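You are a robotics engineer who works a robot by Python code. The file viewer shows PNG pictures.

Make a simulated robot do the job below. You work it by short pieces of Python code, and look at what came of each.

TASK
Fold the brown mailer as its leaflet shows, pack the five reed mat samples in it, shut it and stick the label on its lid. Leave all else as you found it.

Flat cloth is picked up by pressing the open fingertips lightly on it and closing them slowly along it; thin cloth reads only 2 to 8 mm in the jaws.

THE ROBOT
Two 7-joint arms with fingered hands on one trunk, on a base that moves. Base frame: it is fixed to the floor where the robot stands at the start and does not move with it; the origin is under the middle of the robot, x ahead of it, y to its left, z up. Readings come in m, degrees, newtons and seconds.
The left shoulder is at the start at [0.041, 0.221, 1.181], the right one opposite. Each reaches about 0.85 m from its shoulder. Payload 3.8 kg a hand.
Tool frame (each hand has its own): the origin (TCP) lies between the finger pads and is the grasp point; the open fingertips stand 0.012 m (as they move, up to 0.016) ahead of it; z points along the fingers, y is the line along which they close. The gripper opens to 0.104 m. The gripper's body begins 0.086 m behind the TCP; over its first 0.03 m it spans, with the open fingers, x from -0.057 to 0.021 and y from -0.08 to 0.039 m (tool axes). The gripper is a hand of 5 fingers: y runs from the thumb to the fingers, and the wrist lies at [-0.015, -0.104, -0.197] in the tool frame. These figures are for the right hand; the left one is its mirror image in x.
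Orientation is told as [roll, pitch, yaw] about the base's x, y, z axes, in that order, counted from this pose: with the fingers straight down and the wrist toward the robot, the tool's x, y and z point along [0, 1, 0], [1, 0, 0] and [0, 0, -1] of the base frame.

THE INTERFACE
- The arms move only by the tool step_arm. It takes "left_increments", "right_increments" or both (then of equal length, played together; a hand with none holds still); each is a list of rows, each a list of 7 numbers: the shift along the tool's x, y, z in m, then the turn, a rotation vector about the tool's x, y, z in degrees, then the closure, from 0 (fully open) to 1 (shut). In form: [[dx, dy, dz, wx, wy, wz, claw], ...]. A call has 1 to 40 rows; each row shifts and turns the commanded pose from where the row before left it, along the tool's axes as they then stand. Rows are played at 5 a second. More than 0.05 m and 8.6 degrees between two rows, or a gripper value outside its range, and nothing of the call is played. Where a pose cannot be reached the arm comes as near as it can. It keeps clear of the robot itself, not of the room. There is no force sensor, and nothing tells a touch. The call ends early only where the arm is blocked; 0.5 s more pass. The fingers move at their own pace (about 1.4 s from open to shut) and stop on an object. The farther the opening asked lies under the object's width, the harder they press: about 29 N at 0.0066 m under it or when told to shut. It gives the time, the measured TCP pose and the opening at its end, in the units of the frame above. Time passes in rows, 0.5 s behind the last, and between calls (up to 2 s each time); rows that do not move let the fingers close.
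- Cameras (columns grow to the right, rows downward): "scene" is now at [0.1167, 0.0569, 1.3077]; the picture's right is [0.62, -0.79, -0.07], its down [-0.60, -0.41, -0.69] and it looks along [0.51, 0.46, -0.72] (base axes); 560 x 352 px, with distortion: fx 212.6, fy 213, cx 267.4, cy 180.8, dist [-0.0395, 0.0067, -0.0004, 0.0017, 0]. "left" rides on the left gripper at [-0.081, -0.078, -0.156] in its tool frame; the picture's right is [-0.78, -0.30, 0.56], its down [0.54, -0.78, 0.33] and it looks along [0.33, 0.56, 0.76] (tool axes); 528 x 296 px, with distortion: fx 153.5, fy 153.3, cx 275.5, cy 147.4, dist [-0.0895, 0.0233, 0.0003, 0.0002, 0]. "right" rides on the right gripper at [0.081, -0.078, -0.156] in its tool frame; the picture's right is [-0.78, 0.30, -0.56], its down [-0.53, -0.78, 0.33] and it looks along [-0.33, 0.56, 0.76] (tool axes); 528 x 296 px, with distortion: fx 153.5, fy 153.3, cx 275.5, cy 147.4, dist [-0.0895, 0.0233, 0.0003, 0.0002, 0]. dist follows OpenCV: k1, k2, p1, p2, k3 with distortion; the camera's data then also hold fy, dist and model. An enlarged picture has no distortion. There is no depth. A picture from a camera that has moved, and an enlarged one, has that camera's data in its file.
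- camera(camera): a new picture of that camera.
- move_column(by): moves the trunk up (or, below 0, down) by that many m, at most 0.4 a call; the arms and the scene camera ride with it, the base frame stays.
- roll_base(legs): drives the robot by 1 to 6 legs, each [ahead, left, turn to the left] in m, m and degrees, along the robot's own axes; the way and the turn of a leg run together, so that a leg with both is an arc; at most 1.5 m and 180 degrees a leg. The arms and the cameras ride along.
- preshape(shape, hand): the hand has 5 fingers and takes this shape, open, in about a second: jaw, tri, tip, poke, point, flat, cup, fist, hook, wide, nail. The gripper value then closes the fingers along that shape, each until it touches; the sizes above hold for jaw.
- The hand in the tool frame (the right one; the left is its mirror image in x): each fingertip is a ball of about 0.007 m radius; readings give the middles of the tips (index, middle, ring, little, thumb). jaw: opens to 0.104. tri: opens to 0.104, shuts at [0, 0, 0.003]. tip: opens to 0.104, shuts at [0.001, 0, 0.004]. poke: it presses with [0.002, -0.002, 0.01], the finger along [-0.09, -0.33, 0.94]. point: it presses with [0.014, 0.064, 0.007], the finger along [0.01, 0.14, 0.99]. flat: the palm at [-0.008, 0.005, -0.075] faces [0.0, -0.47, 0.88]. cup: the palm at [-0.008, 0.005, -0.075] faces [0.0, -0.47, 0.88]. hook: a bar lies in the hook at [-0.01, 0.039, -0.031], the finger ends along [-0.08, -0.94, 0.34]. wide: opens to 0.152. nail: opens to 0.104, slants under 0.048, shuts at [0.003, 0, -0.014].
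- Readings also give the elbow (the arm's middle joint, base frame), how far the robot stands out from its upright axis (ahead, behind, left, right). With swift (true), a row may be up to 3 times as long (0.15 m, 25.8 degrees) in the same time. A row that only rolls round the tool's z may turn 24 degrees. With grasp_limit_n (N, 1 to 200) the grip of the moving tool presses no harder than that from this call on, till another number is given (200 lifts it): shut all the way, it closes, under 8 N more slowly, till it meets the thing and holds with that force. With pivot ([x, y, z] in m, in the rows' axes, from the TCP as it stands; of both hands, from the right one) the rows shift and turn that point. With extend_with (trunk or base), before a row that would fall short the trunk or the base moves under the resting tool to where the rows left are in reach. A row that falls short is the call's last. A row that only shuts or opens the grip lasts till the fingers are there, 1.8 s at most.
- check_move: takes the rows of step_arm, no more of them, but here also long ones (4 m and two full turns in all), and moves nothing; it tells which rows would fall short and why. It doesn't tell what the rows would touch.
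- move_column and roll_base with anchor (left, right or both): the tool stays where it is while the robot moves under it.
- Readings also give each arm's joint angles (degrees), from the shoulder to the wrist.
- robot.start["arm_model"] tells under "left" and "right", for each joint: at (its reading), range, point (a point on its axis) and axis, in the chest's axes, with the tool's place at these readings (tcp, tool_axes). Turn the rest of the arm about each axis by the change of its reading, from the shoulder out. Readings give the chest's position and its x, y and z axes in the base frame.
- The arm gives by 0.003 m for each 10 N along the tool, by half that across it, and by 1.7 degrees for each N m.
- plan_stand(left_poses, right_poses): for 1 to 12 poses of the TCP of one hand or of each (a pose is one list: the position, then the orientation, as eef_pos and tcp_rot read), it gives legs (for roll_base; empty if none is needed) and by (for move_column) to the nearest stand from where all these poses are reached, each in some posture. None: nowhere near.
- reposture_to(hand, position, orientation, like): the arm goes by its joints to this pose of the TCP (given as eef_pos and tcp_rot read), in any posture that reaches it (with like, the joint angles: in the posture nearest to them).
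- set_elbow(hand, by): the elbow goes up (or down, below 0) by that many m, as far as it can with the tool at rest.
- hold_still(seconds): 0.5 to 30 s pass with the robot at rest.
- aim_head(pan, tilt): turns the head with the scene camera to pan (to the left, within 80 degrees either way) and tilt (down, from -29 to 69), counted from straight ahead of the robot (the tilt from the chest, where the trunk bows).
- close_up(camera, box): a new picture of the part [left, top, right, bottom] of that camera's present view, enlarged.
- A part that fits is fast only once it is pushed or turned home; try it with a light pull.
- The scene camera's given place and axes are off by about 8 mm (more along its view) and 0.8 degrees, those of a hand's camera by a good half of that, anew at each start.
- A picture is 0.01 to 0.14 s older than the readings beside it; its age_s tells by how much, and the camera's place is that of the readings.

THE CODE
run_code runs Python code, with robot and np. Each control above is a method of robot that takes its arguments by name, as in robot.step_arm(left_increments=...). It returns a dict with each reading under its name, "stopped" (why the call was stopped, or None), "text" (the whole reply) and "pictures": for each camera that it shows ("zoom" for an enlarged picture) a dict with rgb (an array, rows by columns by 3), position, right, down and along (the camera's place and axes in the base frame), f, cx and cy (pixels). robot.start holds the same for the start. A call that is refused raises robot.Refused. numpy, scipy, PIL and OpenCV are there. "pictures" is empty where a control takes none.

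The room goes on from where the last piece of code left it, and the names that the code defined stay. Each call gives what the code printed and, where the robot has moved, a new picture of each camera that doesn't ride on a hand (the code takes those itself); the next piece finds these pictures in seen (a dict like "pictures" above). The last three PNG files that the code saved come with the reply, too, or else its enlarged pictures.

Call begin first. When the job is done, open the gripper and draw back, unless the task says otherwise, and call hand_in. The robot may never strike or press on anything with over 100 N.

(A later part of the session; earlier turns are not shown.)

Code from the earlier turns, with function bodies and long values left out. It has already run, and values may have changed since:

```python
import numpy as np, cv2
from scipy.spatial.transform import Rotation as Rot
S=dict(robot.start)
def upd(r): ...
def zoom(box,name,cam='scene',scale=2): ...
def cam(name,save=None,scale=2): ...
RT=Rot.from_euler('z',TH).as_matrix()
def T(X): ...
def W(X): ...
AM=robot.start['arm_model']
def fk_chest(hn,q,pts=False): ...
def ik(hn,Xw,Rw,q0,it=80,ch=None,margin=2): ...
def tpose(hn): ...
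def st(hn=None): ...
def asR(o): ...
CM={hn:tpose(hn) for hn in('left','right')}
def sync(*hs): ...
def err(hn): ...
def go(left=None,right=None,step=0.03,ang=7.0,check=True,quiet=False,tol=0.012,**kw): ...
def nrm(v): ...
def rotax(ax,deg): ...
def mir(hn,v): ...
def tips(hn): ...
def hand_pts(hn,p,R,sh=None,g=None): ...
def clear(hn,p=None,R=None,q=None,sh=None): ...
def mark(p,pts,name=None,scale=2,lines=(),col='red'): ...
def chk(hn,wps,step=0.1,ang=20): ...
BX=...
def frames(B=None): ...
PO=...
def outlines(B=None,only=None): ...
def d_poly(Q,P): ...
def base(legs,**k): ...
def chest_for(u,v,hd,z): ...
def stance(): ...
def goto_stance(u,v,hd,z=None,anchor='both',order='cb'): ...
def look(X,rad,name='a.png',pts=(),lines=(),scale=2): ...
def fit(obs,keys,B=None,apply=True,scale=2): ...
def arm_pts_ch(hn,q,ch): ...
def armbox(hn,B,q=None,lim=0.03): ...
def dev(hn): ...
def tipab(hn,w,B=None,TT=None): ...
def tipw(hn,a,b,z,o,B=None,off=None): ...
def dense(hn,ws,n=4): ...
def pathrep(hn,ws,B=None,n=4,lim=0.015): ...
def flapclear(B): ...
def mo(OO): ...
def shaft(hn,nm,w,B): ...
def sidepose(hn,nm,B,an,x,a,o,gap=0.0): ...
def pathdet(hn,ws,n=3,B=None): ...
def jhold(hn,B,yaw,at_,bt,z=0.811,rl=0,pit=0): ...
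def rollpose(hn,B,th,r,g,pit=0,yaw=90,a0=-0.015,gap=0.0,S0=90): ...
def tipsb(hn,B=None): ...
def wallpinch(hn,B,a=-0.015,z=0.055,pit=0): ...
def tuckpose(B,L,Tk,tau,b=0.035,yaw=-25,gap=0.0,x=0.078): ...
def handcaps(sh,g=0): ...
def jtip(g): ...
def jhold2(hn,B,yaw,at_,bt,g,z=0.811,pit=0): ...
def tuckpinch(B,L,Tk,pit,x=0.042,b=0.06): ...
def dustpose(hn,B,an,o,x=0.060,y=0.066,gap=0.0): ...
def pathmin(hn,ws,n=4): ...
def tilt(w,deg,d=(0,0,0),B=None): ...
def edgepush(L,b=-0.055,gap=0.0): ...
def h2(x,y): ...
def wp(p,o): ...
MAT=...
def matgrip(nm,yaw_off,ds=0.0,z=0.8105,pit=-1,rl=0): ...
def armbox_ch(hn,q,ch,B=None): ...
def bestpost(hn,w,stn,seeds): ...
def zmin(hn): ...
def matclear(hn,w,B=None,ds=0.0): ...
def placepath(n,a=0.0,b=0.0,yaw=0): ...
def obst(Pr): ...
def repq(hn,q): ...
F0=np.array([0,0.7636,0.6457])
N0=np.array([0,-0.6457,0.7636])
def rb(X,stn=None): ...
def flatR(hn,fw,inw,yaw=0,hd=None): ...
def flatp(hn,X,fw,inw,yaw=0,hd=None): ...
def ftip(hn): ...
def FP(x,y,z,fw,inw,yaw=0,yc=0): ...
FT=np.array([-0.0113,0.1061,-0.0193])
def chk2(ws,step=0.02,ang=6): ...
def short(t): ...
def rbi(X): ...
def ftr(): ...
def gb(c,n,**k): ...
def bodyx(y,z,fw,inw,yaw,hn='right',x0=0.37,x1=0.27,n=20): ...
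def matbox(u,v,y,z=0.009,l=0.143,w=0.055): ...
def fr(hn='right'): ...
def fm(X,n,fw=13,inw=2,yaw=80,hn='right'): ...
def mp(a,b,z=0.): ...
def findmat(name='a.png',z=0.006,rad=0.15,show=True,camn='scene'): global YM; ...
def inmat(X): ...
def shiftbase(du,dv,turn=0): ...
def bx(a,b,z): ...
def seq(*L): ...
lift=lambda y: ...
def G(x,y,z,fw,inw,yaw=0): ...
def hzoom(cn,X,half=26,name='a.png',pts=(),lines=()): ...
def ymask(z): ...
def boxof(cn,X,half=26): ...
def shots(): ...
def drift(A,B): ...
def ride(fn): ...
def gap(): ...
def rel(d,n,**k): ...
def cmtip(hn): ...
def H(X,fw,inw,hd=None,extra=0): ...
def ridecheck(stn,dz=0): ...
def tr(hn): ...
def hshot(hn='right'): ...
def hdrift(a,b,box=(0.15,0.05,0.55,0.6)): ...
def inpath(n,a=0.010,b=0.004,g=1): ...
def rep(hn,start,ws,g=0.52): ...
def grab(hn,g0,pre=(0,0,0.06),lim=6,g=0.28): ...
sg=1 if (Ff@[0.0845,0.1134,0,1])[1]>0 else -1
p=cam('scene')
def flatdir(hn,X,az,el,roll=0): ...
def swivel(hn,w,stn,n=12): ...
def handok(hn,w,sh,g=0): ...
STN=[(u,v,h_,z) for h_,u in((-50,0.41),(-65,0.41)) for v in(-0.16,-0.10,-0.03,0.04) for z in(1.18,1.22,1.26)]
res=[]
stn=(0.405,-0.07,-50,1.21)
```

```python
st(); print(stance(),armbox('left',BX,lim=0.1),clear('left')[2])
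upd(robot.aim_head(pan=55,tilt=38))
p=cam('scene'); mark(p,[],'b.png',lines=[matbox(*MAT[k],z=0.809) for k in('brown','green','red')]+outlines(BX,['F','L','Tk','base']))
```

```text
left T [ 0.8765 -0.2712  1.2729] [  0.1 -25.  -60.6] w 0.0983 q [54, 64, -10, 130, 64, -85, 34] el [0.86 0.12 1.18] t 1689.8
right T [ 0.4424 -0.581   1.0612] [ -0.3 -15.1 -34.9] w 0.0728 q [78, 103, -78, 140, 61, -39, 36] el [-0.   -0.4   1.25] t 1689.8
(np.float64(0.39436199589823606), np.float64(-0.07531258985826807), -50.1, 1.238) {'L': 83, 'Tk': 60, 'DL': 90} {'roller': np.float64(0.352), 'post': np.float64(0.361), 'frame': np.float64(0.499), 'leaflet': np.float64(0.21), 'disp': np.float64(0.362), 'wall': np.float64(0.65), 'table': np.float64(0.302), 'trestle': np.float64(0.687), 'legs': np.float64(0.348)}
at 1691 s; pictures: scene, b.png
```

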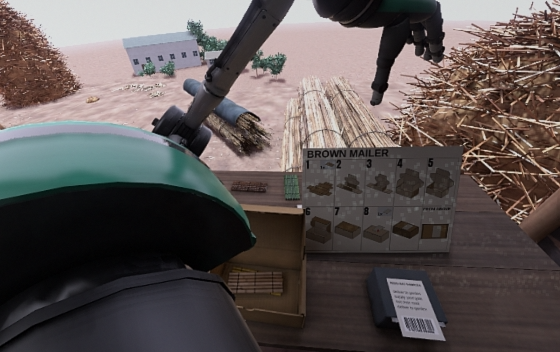

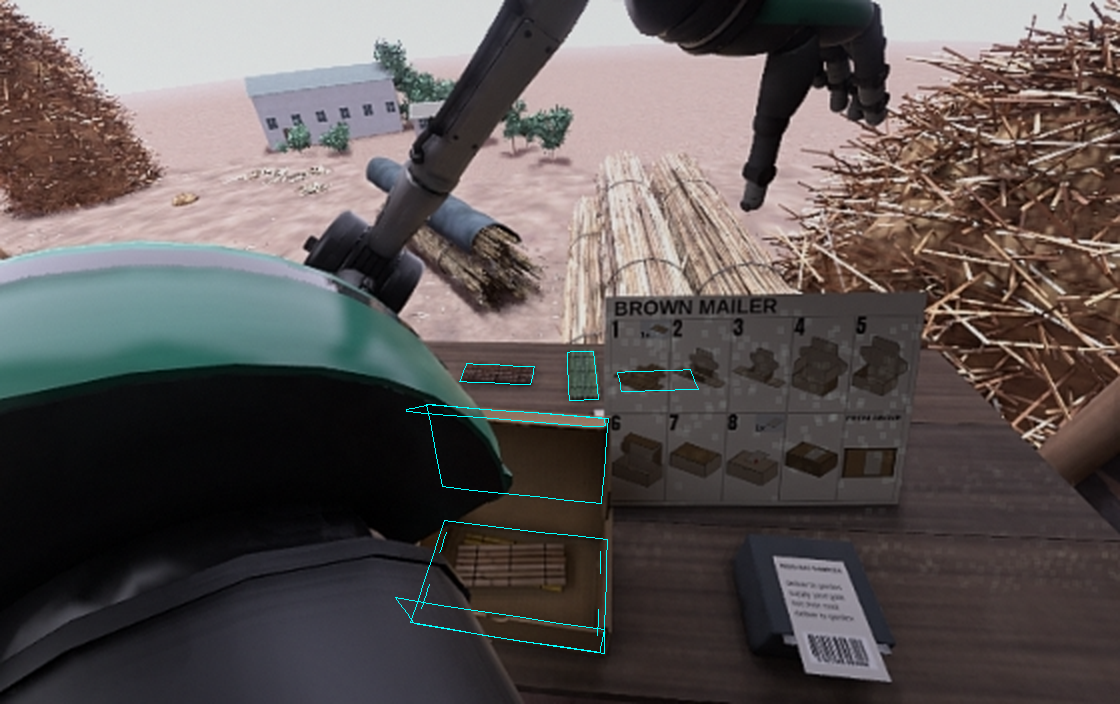

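```python
g0=matgrip('brown',-90,z=0.8105,pit=-0.5)
ws=[(np.array([1.03,-0.05,1.22]),asR([0,-18,-35]),0.28,8),(np.array([1.11,0.06,1.02]),asR([0,-8,-10]),0.28,9),(g0[0]+[0,0,0.06],g0[1],0.28,6)]
pathrep('left',ws+[(*g0,0.28,3)],BX,lim=0.06); print(chk('left',ws+[(*g0,0.28,3)]))
go(left=ws[:2],grasp_limit_n=200); print(armbox('left',BX,lim=0.1))
```

```text
left {'armTk': (24, 1.0), 'armL': (12, 4.0), 'armDL': (6, 4.0), 'armFL': (44, 4.0), 'armSL': (41, 4.0), 'armSL2': (41, 4.0), 'armF': (45, 4.0), 'armSL3': (44, 4.0), 'table': (-2, 4.0), 'armBL': (59, 4.0), 'armB': (57, 4.0)} q [-3, 31, 38, 82, 20, -60, 13] emax 0.0003
every row is in reach
left T [1.1097 0.0582 1.0184] [  0.   -7.7 -10. ] w 0.076 q [-5, 37, 51, 110, 31, -84, 9] el [0.73 0.18 1.02] t 1695.2
   err mm [-0.3 -1.8 -1.6] deg [ 0.1  0.3 -0. ]
{'F': 81, 'L': 46, 'Tk': 36, 'FL': 76, 'BL': 89, 'DL': 23, 'SL': 73, 'SL2': 72, 'SL3': 77}
at 1695 s; pictures: scene
```

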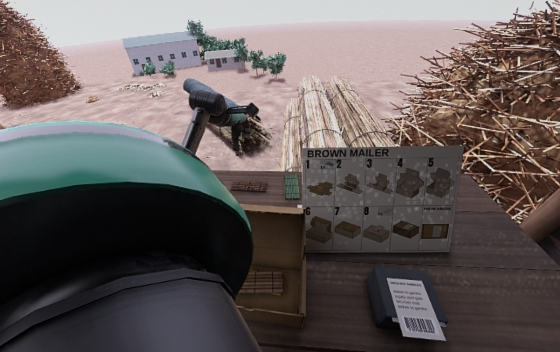

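```python
def elb(hn,by):
    cm=CM[hn]; r=upd(robot.set_elbow(hand=hn,by=float(by)))
    if r['stopped']: print('STOPPED',r['stopped']); sync(hn)
    st(hn); print('   err',(err(hn)[0]*1000).round(1),armbox(hn,BX,lim=0.08),{k:float(v) for k,v in clear(hn)[2].items() if v<0.06})
elb('left',0.26)
pathrep('left',ws[2:]+[(*g0,0.28,3)],BX,lim=0.06)
```

```text
left T [1.1097 0.0582 1.0188] [  0.1  -7.9 -10. ] w 0.076 q [97, -1, 98, 110, -46, -69, -81] el [ 0.79 -0.17  1.25] t 1698.1
   err [-0.3 -1.8 -1.2] {} {}
left {'armTk': (5, 2.0), 'table': (-2, 2.0), 'armL': (52, 2.0), 'armDR': (58, 2.0)} q [78, 9, 116, 83, -37, -47, -73] emax 0.0000
at 1698 s; pictures: scene
```

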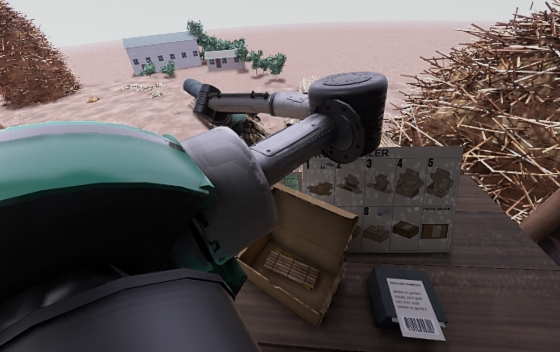

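```python
upd(robot.aim_head(pan=45,tilt=50))
p=cam('scene'); mark(p,[],'b.png',lines=outlines(BX,['F','base'])+[[[0.845,-0.123,0.803],[0.857,-0.548,0.803],[1.009,-0.544,1.085],[0.997,-0.119,1.085],[0.845,-0.123,0.803]]])
pz=look([0.73,-0.07,0.88],0.2,'a.png')
pl=cam('left','c.png')
```

```text
at 1699 s; pictures: scene, b.png, a.png, c.png
```

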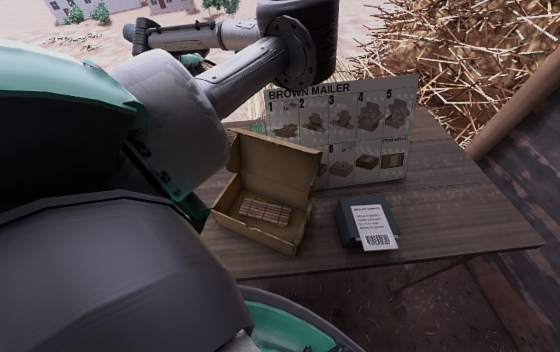

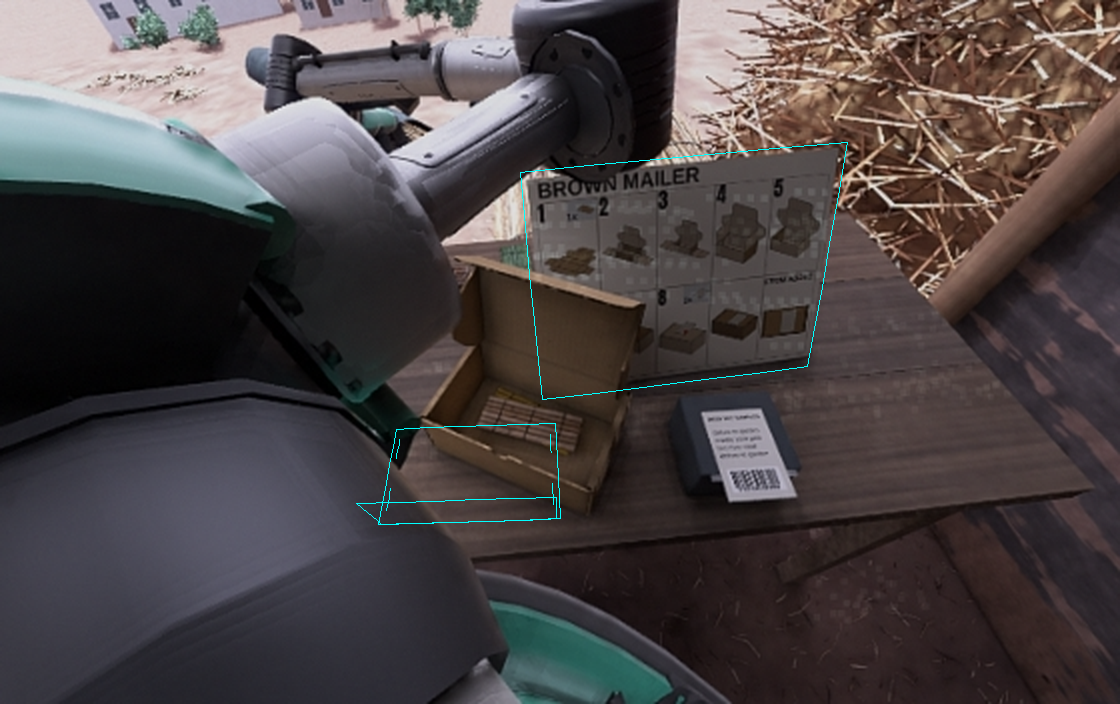

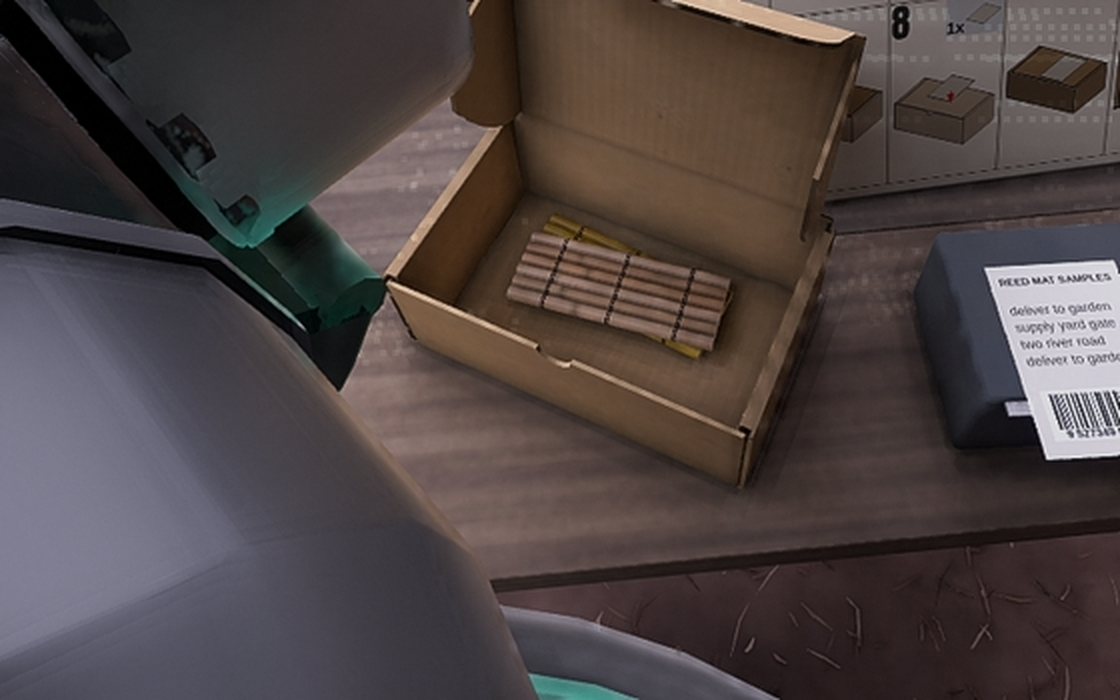

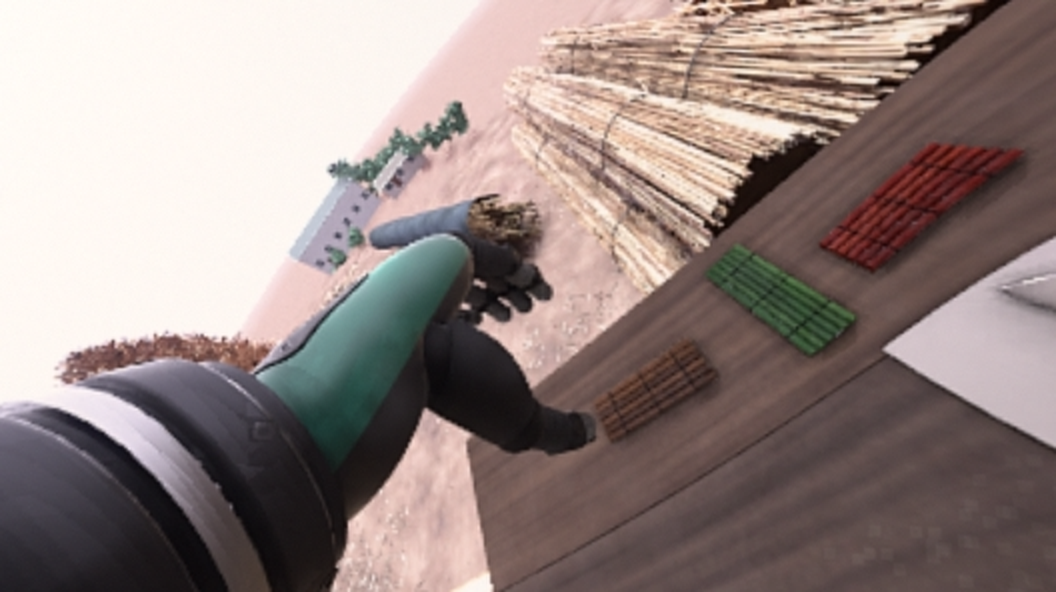

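```python
BX.update(u=0.76,v=-0.08,yaw=-33)
fit([(pz,'F',0.0845,sg*0.1134,389,278),(pz,'F',0.0845,-sg*0.1134,743,432),(pz,'F',0,sg*0.1134,416,339),(pz,'F',0,-sg*0.1134,738,486)],['u','v','yaw'])
FLi=frames(BX)['L']; sl=1 if (FLi@[0.135,0.1056,0,1])[1]>(FLi@[0.135,-0.1056,0,1])[1] else -1
fit([(pz,'L',0.135,-sl*0.1056,864,38)],['L'])
mark(pz,[],'a.png',lines=outlines(BX,['F','base','L','Tk','DL','DR']))
mark(p,[],'b.png',lines=outlines(BX,['F','base','L','Tk','DL','DR']))
ws=[(np.array([1.08,0.06,1.16]),asR([0,-12,-10]),0.28,6)]
pathrep('left',ws,BX,lim=0.08)
```

```text
{'u': 0.785, 'v': -0.0992, 'yaw': -30.716} rms px 2.4
{'L': -8.5163} rms px 0.2
left {} q [107, -6, 82, 117, -60, -78, -77] emax 0.0000
at 1699 s; pictures: a.png, b.png
```

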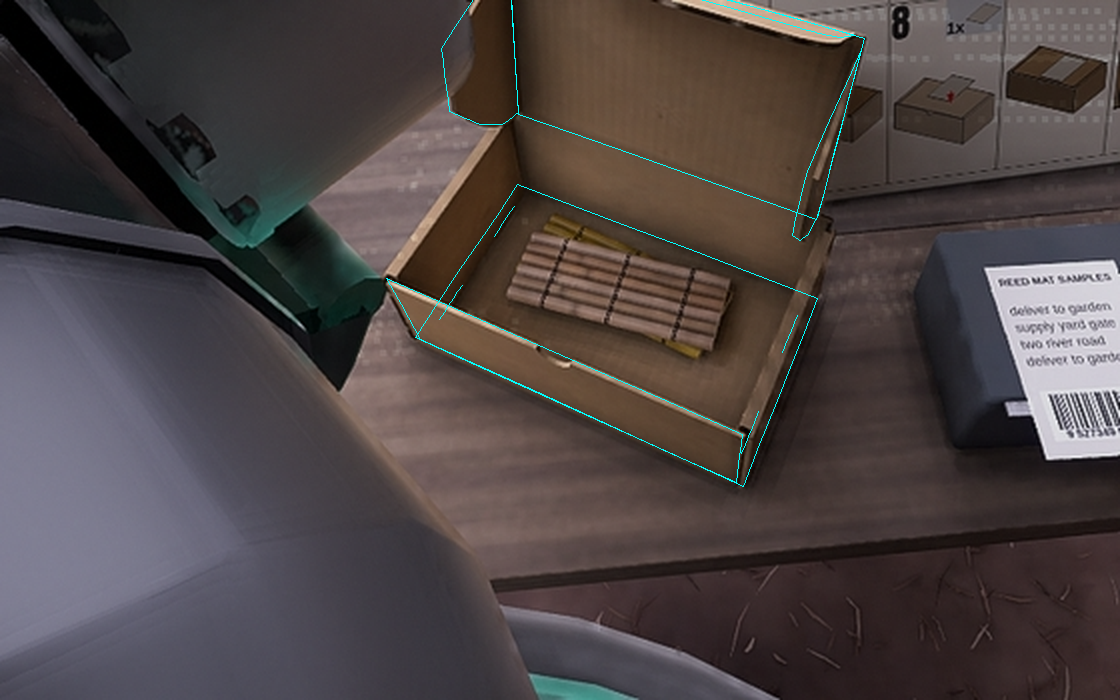

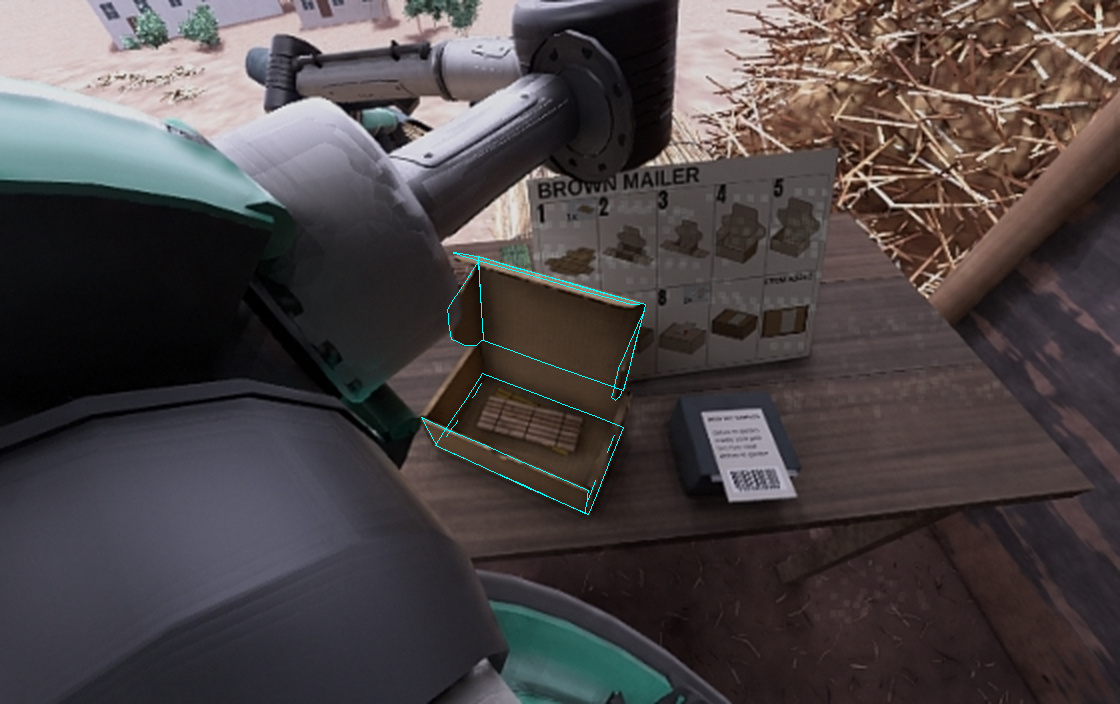

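```python
go(left=[(np.array([1.08,0.06,1.17]),asR([0,-12,-10]),0.28,7)])
ridecheck((0.07,-0.10,-50),0)
```

```text
left T [1.0809 0.0596 1.1687] [ -0.2 -12.   -9.8] w 0.076 q [102, -5, 77, 116, -57, -84, -72] el [ 0.77 -0.18  1.28] t 1701.1
   err mm [ 0.9 -0.4 -1.3] deg [-0.2  0.   0.2]
0.33 {'l': {}, 'r': {}}
0.66 {'l': {}, 'r': {}}
1.0 {'l': {}, 'r': {}}
at 1701 s; pictures: scene
```

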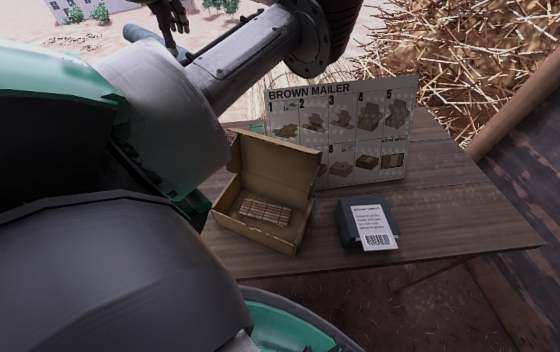

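```python
goto_stance(0.08,-0.10,-50,None,anchor=None)
for by in(-0.1,-0.1,-0.1): elb('left',by)
```

```text
base None [ 0.085 -0.106  0.   ] -49.8
left err [0. 0. 0.] [0. 0. 0.] {}
right err [0. 0. 0.] [0. 0. 0.] {}
left T [0.7704 0.0385 1.1682] [ -0.2 -11.9  -9.5] w 0.076 q [102, -5, 77, 116, -57, -84, -72] el [ 0.46 -0.2   1.29] t 1703.9
right T [ 0.1356 -0.6058  1.0611] [ -0.3 -15.  -34.7] w 0.0728 q [78, 103, -79, 140, 61, -39, 36] el [-0.31 -0.43  1.25] t 1703.9
left T [0.7674 0.0373 1.1693] [ -0.2 -12.   -9.5] w 0.076 q [81, 3, 65, 116, -42, -99, -59] el [ 0.49 -0.17  1.19] t 1705.2
   err [-2.9 -1.2  1.1] {} {}
left T [0.7685 0.0377 1.1692] [ -0.1 -11.9  -9.5] w 0.076 q [57, 17, 54, 116, -17, -111, -37] el [ 0.5  -0.09  1.09] t 1706.4
   err [-1.9 -0.8  1. ] {} {}
left T [0.7683 0.0376 1.1692] [ -0.1 -11.9  -9.5] w 0.076 q [39, 29, 51, 116, 4, -113, -18] el [0.5  0.   1.05] t 1707.4
   err [-2.1 -0.9  1. ] {} {}
at 1707 s; pictures: scene
```

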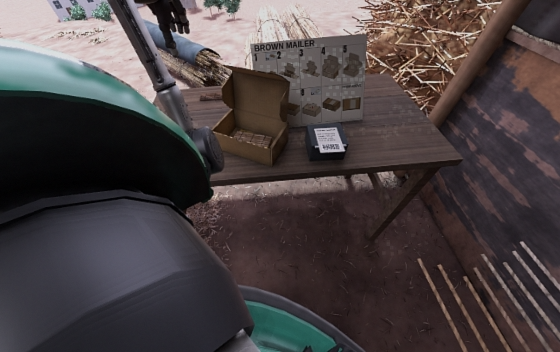

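```python
rng=np.random.default_rng(0); rg=np.array(AM['left']['range'])
def fam(hn,w,stn,n=60):
    ch=chest_for(*stn); out=[]
    for i in range(n):
        s=rg[:,0]+(rg[:,1]-rg[:,0])*rng.random(7); s[3]=70
        q,e=ik(hn,W(w[0]),RT@asR(w[1]),s,ch=ch,it=60,margin=4)
        if e>0.001: continue
        o=obst(arm_pts_ch(hn,q,ch)); o['box']=armbox_ch(hn,q,ch); k=min(o,key=o.get)
        el=T(ch[0]+ch[1]@fk_chest(hn,q,True)[2][3])
        out.append((round(float(o[k]),3),k,q.round(0).astype(int).tolist(),el.round(2).tolist()))
    return sorted(out,reverse=True)
for stn in[(0.39,-0.07,-50,1.20),(0.41,-0.05,-35,1.20)]:
    print(stn)
    for nm,w in(('brown',matgrip('brown',-90)),('green',matgrip('green',-90,ds=-0.012)),('red',flatdir('left',[1.123,-0.195,0.8165],-80,40))):
        f=fam('left',w,stn,40); print(' ',nm,len(f))
        for r in f[:4]: print('    ',r)
```

```text
(0.39, -0.07, -50, 1.2)
  brown 28
     (0.131, 'box', [-36, 119, -26, 88, 23, -13, 135], [0.85, 0.13, 1.28])
     (0.122, 'box', [22, 97, -58, 88, -131, 28, -101], [0.81, 0.22, 1.21])
     (0.121, 'box', [26, 97, -61, 88, -131, 29, -101], [0.81, 0.23, 1.21])
     (0.119, 'box', [-42, 126, -28, 88, -1, -11, 168], [0.86, 0.1, 1.29])
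  green 24
     (0.113, 'box', [73, 69, -96, 49, -35, 51, 97], [0.86, 0.12, 1.14])
     (0.113, 'box', [69, 69, -89, 49, -39, 52, 99], [0.86, 0.12, 1.14])
     (0.112, 'box', [82, 68, -112, 49, -26, 50, 94], [0.86, 0.11, 1.15])
     (0.112, 'box', [62, 68, -78, 49, 135, -54, -79], [0.86, 0.12, 1.13])
  red 27
     (0.095, 'leaflet', [-57, 131, -5, 69, -160, -35, -95], [0.87, 0.05, 1.26])
     (0.094, 'leaflet', [-58, 131, -6, 69, -158, -35, -96], [0.87, 0.05, 1.26])
     (0.088, 'leaflet', [-62, 114, 22, 69, 154, -36, -68], [0.87, 0.12, 1.22])
     (0.088, 'leaflet', [-62, 114, 22, 69, -26, 36, 112], [0.87, 0.12, 1.22])
(0.41, -0.05, -35, 1.2)
  brown 30
     (0.133, 'box', [-57, 141, -4, 84, -142, 13, -50], [0.85, 0.14, 1.27])
     (0.129, 'box', [-57, 143, -6, 84, -147, 12, -41], [0.85, 0.13, 1.28])
     (0.129, 'box', [-59, 126, 12, 84, 51, -23, 100], [0.84, 0.2, 1.25])
     (0.127, 'box', [-61, 122, 18, 84, -128, 25, -86], [0.84, 0.22, 1.24])
  green 22
     (0.101, 'box', [76, 40, -90, 32, -47, 57, 101], [0.85, 0.11, 1.11])
     (0.099, 'box', [82, 39, -110, 32, 152, -54, -83], [0.85, 0.11, 1.13])
     (0.098, 'box', [72, 40, -78, 32, 122, -59, -77], [0.84, 0.12, 1.1])
     (0.096, 'box', [84, 38, -119, 32, 160, -53, -86], [0.85, 0.11, 1.14])
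  red 24
     (0.086, 'leaflet', [99, 45, -134, 58, 145, -40, -60], [0.86, 0.14, 1.19])
     (0.086, 'leaflet', [96, 47, -127, 58, -42, 42, 123], [0.86, 0.15, 1.18])
     (0.085, 'leaflet', [80, 51, -96, 58, 113, -50, -49], [0.85, 0.17, 1.14])
     (0.085, 'leaflet', [79, 51, -93, 58, -69, 51, 132], [0.85, 0.17, 1.14])
at 1707 s; pictures: none, as the robot has not moved
```

```python
w=(np.array([0.69,0.16,1.12]),asR([0,-12,-10]))
ws=[(np.array([0.72,0.13,1.17]),w[1],0.28,4),(*w,0.28,3)]
pathrep('left',ws,BX,lim=0.08); go(left=ws)
f=fam('left',w,stance(),60)
for r in sorted(f,key=lambda r:-r[3][1])[:14]: print(r)
```

```text
left {} q [4, 32, 82, 125, 37, -111, -15] emax 0.0002
left T [0.6858 0.1602 1.1218] [  0.  -12.1 -10. ] w 0.076 q [-2, 32, 84, 126, 41, -108, -10] el [0.4  0.15 1.01] t 1709.2
   err mm [-4.2  0.2  1.8] deg [-0.  -0.1  0. ]
(0.112, 'roller', [-62, 33, 96, 125, 71, -69, 14], [0.27, 0.3, 1.15])
(0.119, 'roller', [-54, 33, 94, 125, -112, 75, -168], [0.29, 0.29, 1.12])
(0.117, 'roller', [-57, 33, 95, 125, 69, -73, 13], [0.28, 0.29, 1.13])
(0.176, 'roller', [-16, 33, 86, 125, 50, -100, -2], [0.36, 0.2, 1.02])
(0.195, 'roller', [-10, 33, 85, 125, 46, -103, -6], [0.38, 0.18, 1.01])
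(0.206, 'roller', [5, 31, 82, 125, 36, -111, -15], [0.41, 0.13, 1.0])
(0.206, 'roller', [5, 31, 82, 125, -144, 111, 165], [0.41, 0.13, 1.0])
(0.228, 'roller', [166, 11, 94, 125, 96, 45, 63], [0.39, 0.0, 1.5])
(0.228, 'roller', [166, 11, 94, 125, 96, 45, 63], [0.39, 0.0, 1.5])
(0.228, 'roller', [164, 11, 94, 125, 97, 47, 63], [0.4, -0.0, 1.5])
(0.227, 'roller', [145, 10, 90, 125, 105, 63, 67], [0.44, -0.06, 1.46])
(0.225, 'roller', [131, 11, 87, 125, 112, 76, 71], [0.48, -0.1, 1.41])
(0.224, 'roller', [127, 11, 86, 125, -66, -79, -107], [0.49, -0.11, 1.39])
(0.223, 'roller', [123, 11, 85, 125, -64, -82, -106], [0.49, -0.11, 1.38])
at 1709 s; pictures: scene
```

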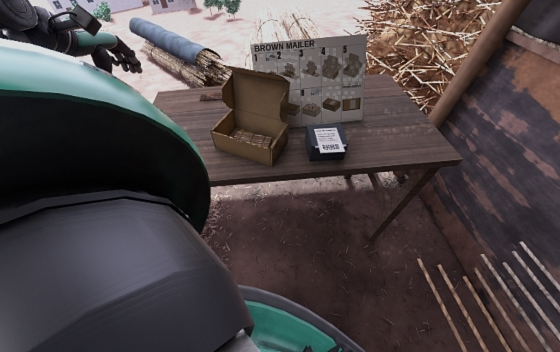

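```python
stn=(0.385,-0.06,-50,1.20)
ridecheck(stn,-0.035)
def simseq(hn,ws,stn,q0=None,n=4):
    ch=chest_for(*stn); q=np.array(S[hn+'_joint angles'] if q0 is None else q0,float); prev=None
    for nm,w in ws:
        w=(np.array(w[0],float),asR(w[1])); m=(9,''); em=0
        for t in(np.linspace(0,1,9)[1:] if prev is not None else [1]):
            if prev is None: p_,R_=w
            else:
                p_=prev[0]+(w[0]-prev[0])*t; R_=prev[1]@Rot.from_rotvec(t*Rot.from_matrix(prev[1].T@w[1]).as_rotvec()).as_matrix()
            q,e=ik(hn,W(p_),RT@R_,q,ch=ch); em=max(em,e)
            o=obst(arm_pts_ch(hn,q,ch)); o['box']=armbox_ch(hn,q,ch); k=min(o,key=o.get); m=min(m,(round(float(o[k]),3),k))
        print('  ',nm,m,'e%.3f'%em,q.round(0).astype(int).tolist(),T(ch[0]+ch[1]@fk_chest(hn,q,True)[2][3]).round(2)); prev=w
STG=np.array([0.95,0.24,0.82])
sq=[('start',([0.986,0.206,1.085],[0,-12,-10])),('abv',([1.12,0.10,0.92],[0,-3,-3])),('brown',matgrip('brown',-90)),('stage',(STG,[0,0,-10])),('up',([1.08,0.12,0.90],[0,0,-45])),('green',matgrip('green',-90,ds=-0.005)),('mid',([1.12,0.08,0.83],[0,0,-60])),('stage',(STG,[0,0,-10])),('up',([1.10,0.08,0.90],[0,0,-60])),('red',flatdir('left',[1.123,-0.195,0.8165],-85,40)),('red2',flatdir('left',[1.123,0.05,0.8165],-85,40))]
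simseq('left',sq,stn)
```

```text
0.33 {'l': {}, 'r': {}}
0.66 {'l': {}, 'r': {}}
1.0 {'l': {}, 'r': {}}
   start (0.104, 'table') e0.000 [-1, 32, 86, 126, 43, -109, -11] [0.7  0.19 0.97]
   abv (0.069, 'box') e0.000 [5, 30, 51, 101, 19, -83, 4] [0.72 0.15 0.96]
   brown (0.052, 'box') e0.000 [8, 26, 43, 87, 13, -68, 7] [0.71 0.12 0.94]
   stage (0.064, 'table') e0.000 [-26, 7, 73, 113, 46, -71, -19] [0.54 0.21 0.95]
   up (0.089, 'table') e0.000 [-13, 41, 58, 92, 62, -81, -34] [0.7  0.23 1.  ]
   green (0.032, 'box') e0.000 [40, 45, 4, 41, 69, -77, -76] [0.83 0.08 1.04]
   mid (0.055, 'box') e0.000 [-5, 50, 38, 69, 74, -71, -54] [0.75 0.21 1.02]
   stage (0.113, 'table') e0.000 [-37, 11, 68, 113, 51, -64, -12] [0.52 0.25 0.98]
   up (0.114, 'post') e0.000 [-17, 54, 47, 81, 80, -75, -44] [0.74 0.25 1.05]
   red (0.089, 'box') e0.000 [29, 54, -9, 61, 75, -74, -57] [0.82 0.13 1.05]
   red2 (0.11, 'box') e0.000 [-8, 67, 22, 51, 95, -78, -85] [0.79 0.23 1.09]
at 1709 s; pictures: none, as the robot has not moved
```

```python
elb('left',0.03)
if S['left_joint angles'][0]<-5: elb('left',0.05)
simseq('left',sq,stn)
```

```text
left T [0.6856 0.1601 1.1219] [  0. -12. -10.] w 0.076 q [-24, 33, 88, 126, 54, -96, 1] el [0.35 0.22 1.03] t 1710.3
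   err [-4.4  0.1  1.9] {} {}
left T [0.6856 0.1597 1.1217] [ -0.  -12.  -10.1] w 0.076 q [-43, 33, 92, 126, 64, -84, 9] el [0.31 0.27 1.08] t 1711.4
   err [-4.4 -0.3  1.7] {} {}
   start (0.086, 'post') e0.000 [-42, 32, 95, 126, 66, -84, 7] [0.6  0.3  1.04]
   abv (0.09, 'post') e0.000 [-35, 56, 50, 101, 44, -65, 34] [0.72 0.28 1.07]
   brown (0.114, 'box') e0.000 [-22, 61, 23, 87, 39, -51, 45] [0.75 0.25 1.07]
   stage (0.052, 'post') e0.000 [-64, 24, 60, 113, 60, -42, 6] [0.53 0.33 1.09]
   up (0.053, 'post') e0.000 [-56, 58, 62, 92, 91, -54, -27] [0.7  0.31 1.12]
   green (0.106, 'leaflet') e0.043 [-64, 111, 27, 67, 162, -36, -84] [0.86 0.14 1.21]
   mid (0.124, 'leaflet') e0.033 [-51, 79, 34, 69, 127, -42, -61] [0.79 0.26 1.15]
   stage (0.052, 'post') e0.000 [-64, 24, 60, 113, 60, -42, 6] [0.53 0.33 1.09]
   up (0.053, 'post') e0.000 [-49, 67, 54, 81, 103, -57, -45] [0.75 0.28 1.13]
   red (0.095, 'leaflet') e0.007 [-64, 118, 20, 64, 162, -39, -77] [0.86 0.11 1.22]
   red2 (0.12, 'leaflet') e0.002 [-51, 93, 13, 51, 154, -59, -99] [0.82 0.22 1.18]
at 1711 s; pictures: scene
```

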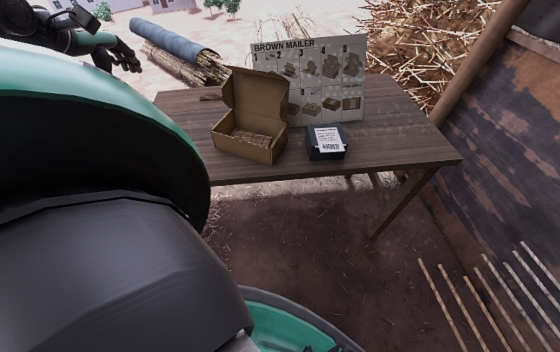

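```python
elb('left',-0.05)
simseq('left',sq,stn); ridecheck(stn,-0.035)
```

```text
left T [0.686  0.1597 1.1216] [ -0.1 -12.1 -10. ] w 0.076 q [-24, 33, 88, 126, 55, -96, 1] el [0.34 0.22 1.03] t 1712.4
   err [-4.  -0.3  1.6] {} {}
   start (0.127, 'table') e0.000 [-24, 33, 91, 126, 56, -96, 0] [0.65 0.26 1.  ]
   abv (0.123, 'table') e0.000 [-14, 44, 48, 101, 34, -75, 21] [0.71 0.23 1.01]
   brown (0.113, 'box') e0.000 [-7, 42, 32, 87, 27, -62, 25] [0.72 0.2  0.99]
   stage (0.088, 'post') e0.000 [-48, 16, 64, 113, 55, -55, -5] [0.52 0.28 1.02]
   up (0.082, 'post') e0.000 [-37, 51, 58, 92, 79, -65, -28] [0.7  0.29 1.06]
   green (0.059, 'box') e0.000 [42, 53, -18, 41, 90, -70, -75] [0.84 0.1  1.06]
   mid (0.087, 'box') e0.000 [-29, 69, 29, 69, 107, -51, -54] [0.77 0.26 1.11]
   stage (0.052, 'post') e0.000 [-64, 24, 60, 113, 60, -42, 6] [0.53 0.33 1.09]
   up (0.053, 'post') e0.000 [-49, 67, 54, 81, 103, -57, -45] [0.75 0.28 1.13]
   red (0.095, 'leaflet') e0.007 [-64, 118, 20, 64, 162, -39, -77] [0.86 0.11 1.22]
   red2 (0.12, 'leaflet') e0.002 [-51, 93, 13, 51, 154, -59, -99] [0.82 0.22 1.18]
0.33 {'l': {}, 'r': {}}
0.66 {'l': {}, 'r': {}}
1.0 {'l': {}, 'r': {}}
at 1712 s; pictures: scene
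```

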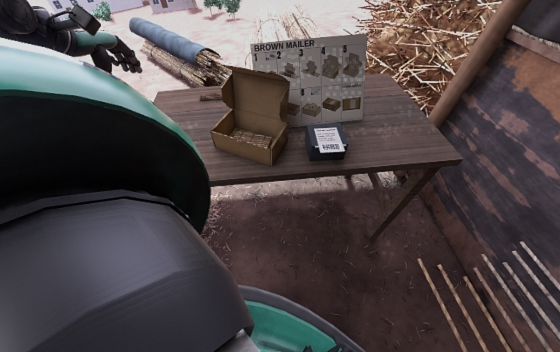

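```python
goto_stance(0.382,-0.06,-50,1.20,anchor=None,order='bc')
upd(robot.aim_head(pan=58,tilt=33))
g0=matgrip('brown',-90,z=0.8105,pit=-0.5)
ws=[(np.array([1.10,0.12,0.95]),asR([0,-4,-3]),0.28,7),(g0[0]+[0,0,0.04],g0[1],0.28,6)]
pathrep('left',ws,BX,lim=0.05); 
if pathmin('left',ws)[0]>0.03: go(left=ws)
print(armbox('left',BX,lim=0.1))
pz=look([1.137,-0.02,0.82],0.17,'a.png',pts=tips('left'),lines=[matbox(*MAT[k],z=0.807) for k in('brown','green')])
pl=hzoom('left',g0[0],half=45,name='b.png',pts=tips('left'),lines=[matbox(*MAT['brown'],z=0.807)])
```

```text
base None [ 0.381 -0.055  0.   ] -49.7
col None [ 0.378 -0.053  1.198] [-0.271, 0.186]
left err [0. 0. 0.] [0. 0. 0.] {}
right err [0. 0. 0.] [0. 0. 0.] {}
left T [0.9805 0.2098 1.0818] [ -0.  -12.1  -9.9] w 0.076 q [-13, 33, 88, 126, 51, -102, -4] el [0.67 0.23 0.98] t 1715.8
right T [ 0.4307 -0.5552  1.0222] [ -0.3 -14.9 -34.5] w 0.0728 q [48, 110, -50, 142, 61, -30, 44] el [-0.   -0.38  1.26] t 1715.8
left {'table': (38, 2.0)} q [1, 38, 36, 90, 23, -71, 19] emax 0.0000
left T [1.1382 0.0642 0.851 ] [ 0.  -0.4 -1.8] w 0.076 q [2, 37, 36, 89, 22, -72, 18] el [0.72 0.18 0.97] t 1720.0
   err mm [ 1.2 -1.8  0.5] deg [0.  0.1 0.2]
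{'F': 94, 'FL': 95, 'SL': 94, 'SL2': 96}
at 1720 s; pictures: scene, a.png, b.png
```

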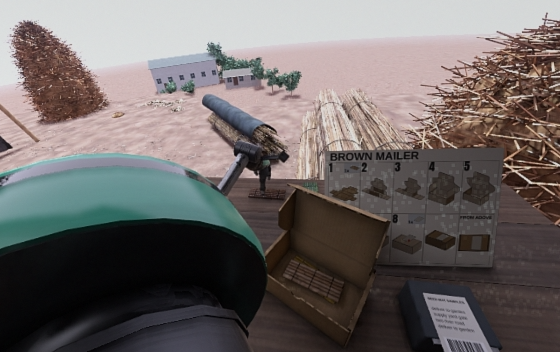

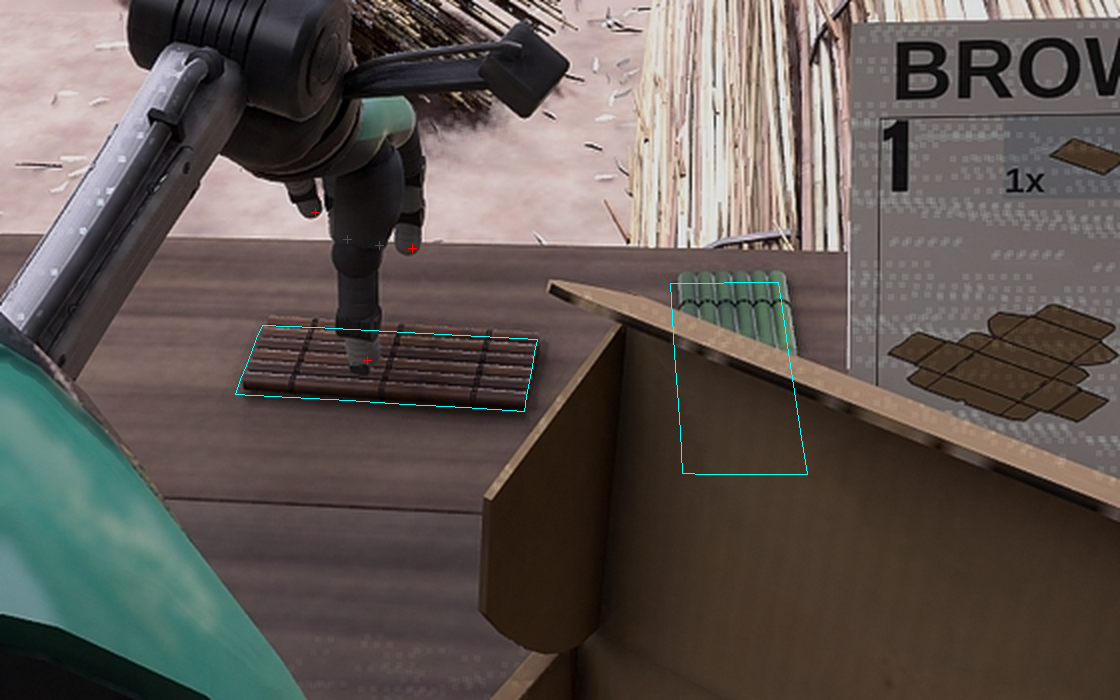

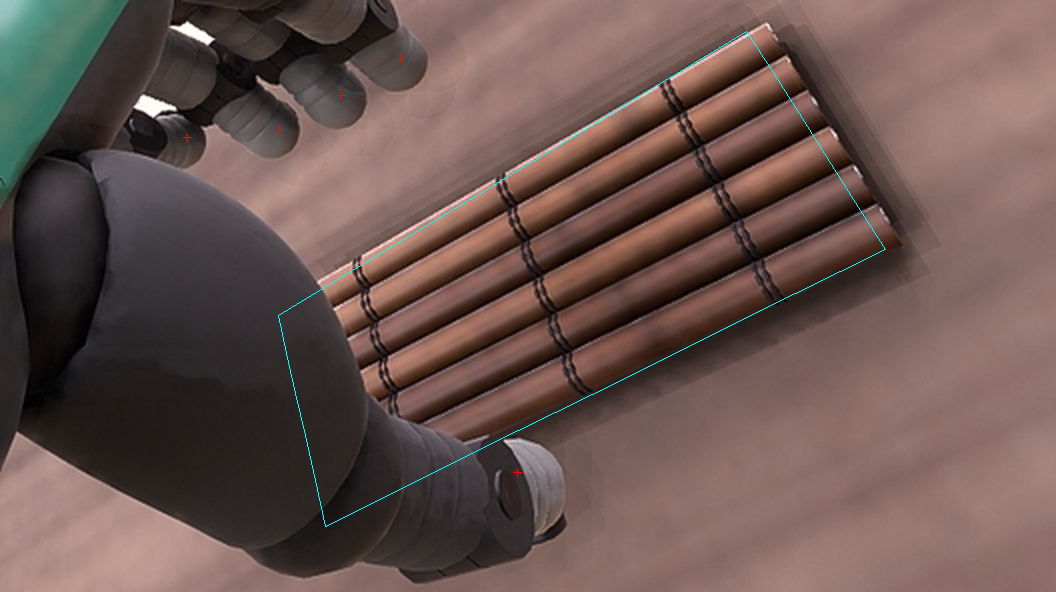

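```python
MAT['brown']=(1.138,0.063,88)
g0=matgrip('brown',-90,z=0.8115,pit=-0.5)
grab('left',g0,pre=(0,0,0.03))
SG=np.array([1.00,0.235,0.8125]); oS=asR([0,-0.5,-10])
go(left=[(g0[0]+[0,0,0.012],g0[1],1,2),(SG+[0,0,0.011],oS,1,10),(SG+[0,0,0.001],oS,1,2)],quiet=True); tr('left')
go(left=[(SG+[0,0,0.001],oS,0.28,1),(SG+[0,0,0.001],oS,0.28,3),(SG+[0.005,0,0.05],oS,0.28,4)],quiet=True); tr('left'); st('left')
MAT['brown']=(1.0,0.235,80)
pl=hzoom('left',SG,half=45,name='b.png',pts=tips('left'),lines=[matbox(*MAT['brown'],z=0.807)])
g0=matgrip('green',-90,ds=-0.004,z=0.8115,pit=-0.5)
ws=[(np.array([1.09,0.10,0.88]),asR([0,0,-50]),0.28,8),(g0[0]+[0,0.02,0.05],g0[1],0.28,9),(g0[0]+[0,0,0.035],g0[1],0.28,2)]
pathrep('left',ws+[(*g0,0.28,2)],BX,lim=0.06); print(chk('left',ws+[(*g0,0.28,2)]))
```

```text
l tcp [1139.6   61.9  815.9] err [ 1.6 -1.1  1.4] [0.  0.1 0.2] w 0.076 tipz [812.3 812.1 816.1 830.2 811.7] tz [0.0039, 0.0041, 0.0001, -0.014, 0.0039]
  l tcp [1140.6   62.2  812. ] err [ 2.6 -0.8  1. ] [0.  0.  0.2] w 0.076 tipz [808.5 808.3 812.3 826.4 807.7] tz [0.0039, 0.0041, 0.0001, -0.014, 0.0039]
  l tcp [1140.5   62.1  812.3] err [ 2.5 -0.9  0.8] [0.  0.  0.2] w 0.0483 tipz [808.2 808.6 812.2 824.1 809.1] tz [0.0043, 0.004, 0.0004, -0.0116, 0.0029]
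  l tcp [1001.7  234.9  814.6] err [ 1.7 -0.1  1.1] [0.2 0.3 0. ] w 0.0481 tipz [810.4 810.7 814.5 826.4 811.2] tz [0.0043, 0.004, 0.0002, -0.0116, 0.0033]
  l tcp [1005.4  235.8  863.3] err [0.4 0.8 0.8] [0.1 0.3 0. ] w 0.0762 tipz [859.4 859.7 863.4 877.7 860.3] tz [0.0041, 0.0038, 0.0001, -0.0142, 0.0028]
left T [1.0054 0.2358 0.8633] [ -0.   -0.2 -10. ] w 0.0762 q [-31, 23, 69, 108, 49, -71, -8] el [0.58 0.26 0.98] t 1731.2
left {'table': (-1, 4.0), 'armDL': (42, 4.0)} q [44, 48, -9, 38, 79, -73, -76] emax 0.0003
every row is in reach
at 1731 s; pictures: scene, b.png
```

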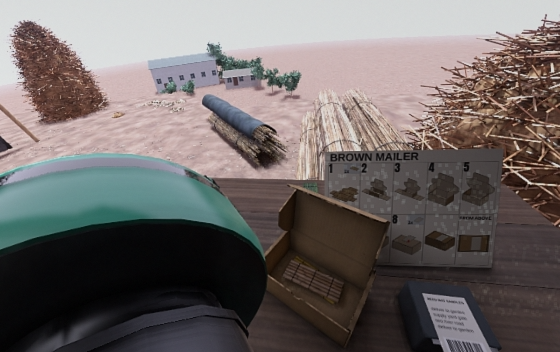

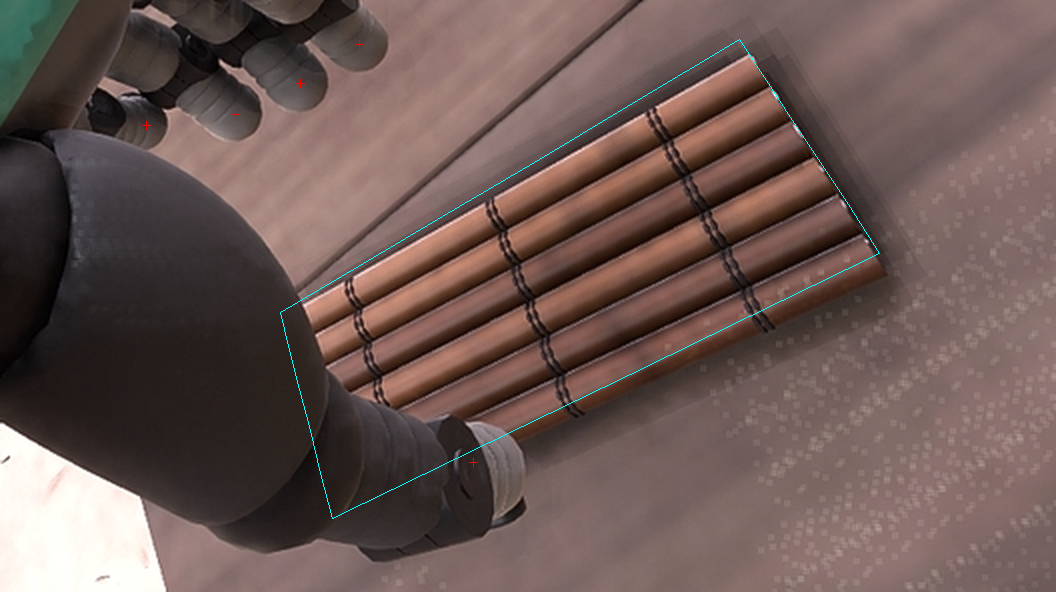

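```python
MAT['brown']=(0.997,0.236,80)
go(left=ws[:1]); print(armbox('left',BX,lim=0.1))
mid=(np.array([1.125,-0.02,0.875]),asR([0,0,-78]),0.28,6)
go(left=[mid]); print(armbox('left',BX,lim=0.1))
pathrep('left',[ws[2],(*g0,0.28,2)],BX,lim=0.06)
pl=cam('left'); mark(pl,[],'b.png',lines=[matbox(*MAT[k],z=0.807) for k in('green','red')])
```

```text
left T [1.0902 0.1002 0.8801] [  0.    0.3 -50.1] w 0.0762 q [-17, 48, 49, 86, 70, -73, -36] el [0.71 0.25 1.02] t 1733.4
   err mm [0.2 0.2 0.1] deg [ 0.2  0.2 -0.1]
{}
left T [ 1.1272 -0.0197  0.875 ] [ -0.2   0.  -78.1] w 0.0762 q [18, 58, 13, 62, 81, -77, -60] el [0.8  0.18 1.06] t 1735.0
   err mm [2.2 0.3 0. ] deg [-0.   0.2 -0.1]
{}
left {'table': (-1, 2.0), 'armDL': (38, 2.0), 'armTk': (59, 2.0)} q [44, 47, -5, 38, 75, -75, -76] emax 0.0003
at 1735 s; pictures: scene, b.png
```

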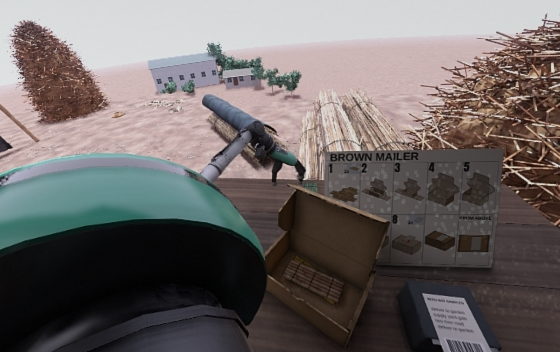

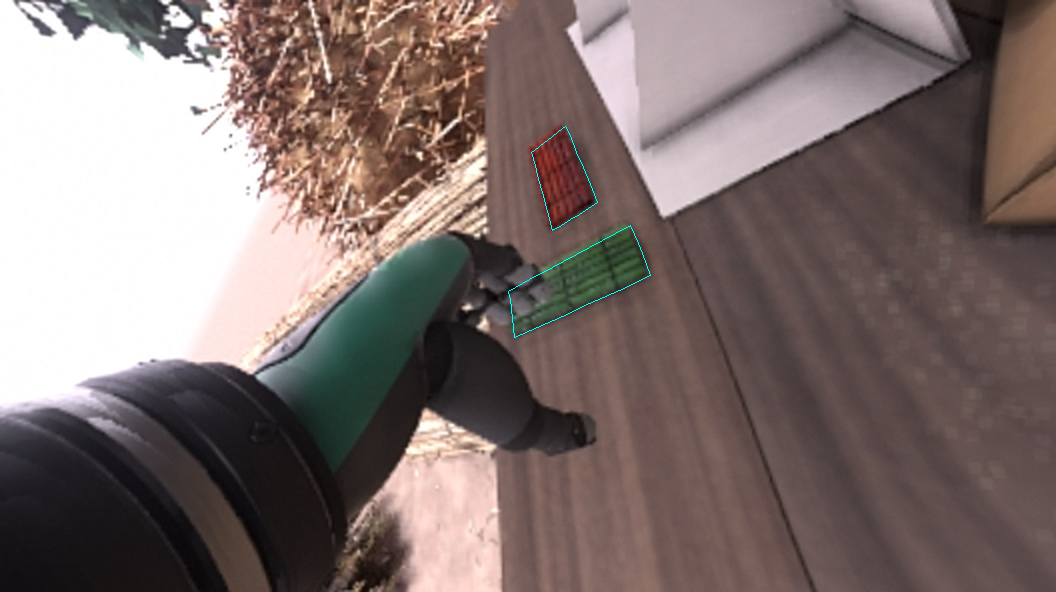

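```python
MAT['green']=(1.142,-0.105,3.0)
g0=matgrip('green',-90,ds=-0.005,z=0.811,pit=-0.5)
go(left=[(g0[0]+[-0.001,0,0.035],g0[1],0.28,5)],quiet=True); print(armbox('left',BX,lim=0.1))
grab('left',g0,pre=(0,0,0.03)); print(armbox('left',BX,lim=0.1))
SG2=np.array([0.997,0.233,0.8222])
ws=[(g0[0]+[0,0.002,0.012],g0[1],1,2),(np.array([1.11,0.06,0.825]),asR([0,-0.5,-60]),1,8),(np.array([1.07,0.17,0.836]),asR([0,-0.5,-25]),1,6),(SG2+[0,0,0.012],oS,1,4),(SG2+[0,0,0.001],oS,1,2)]
go(left=ws,quiet=True); tr('left'); st('left')
BHL=boxof('left',tpose('left')[0],half=45); mark(zoom(BHL,None,cam='left'),[],'a.png')
```

```text
{'L': 87, 'Tk': 64, 'DL': 46}
  l tcp [1139.4 -105.8  814.9] err [ 2.4 -0.5  0.9] [0.2 0.2 0.2] w 0.0762 tipz [811.1 811.3 814.9 829.2 811.9] tz [0.0041, 0.0038, 0.0001, -0.0142, 0.0028]
  l tcp [1138.7 -105.1  812.6] err [1.7 0.1 2.1] [0.2 0.2 0.3] w 0.076 tipz [808.8 809.  812.6 826.9 809.6] tz [0.0041, 0.0038, 0.0001, -0.0142, 0.0028]
  l tcp [1138.8 -105.2  812.9] err [1.8 0.1 1.9] [0.3 0.2 0.3] w 0.051 tipz [808.8 808.3 812.9 824.8 809.5] tz [0.0042, 0.0047, 0.0, -0.012, 0.0033]
{'L': 77, 'Tk': 52, 'DL': 33}
  l tcp [997.9 232.  823.1] err [ 0.9 -1.  -0.1] [-0.1  0.   0.1] w 0.0471 tipz [819.2 818.6 823.3 835.2 819.8] tz [0.0042, 0.0047, 0.0, -0.012, 0.003]
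left T [0.9979 0.232  0.8231] [-0.1 -0.5 -9.9] w 0.0471 q [-40, 24, 62, 106, 52, -58, -3] el [0.57 0.28 1.01] t 1745.6
at 1746 s; pictures: scene, a.png
```

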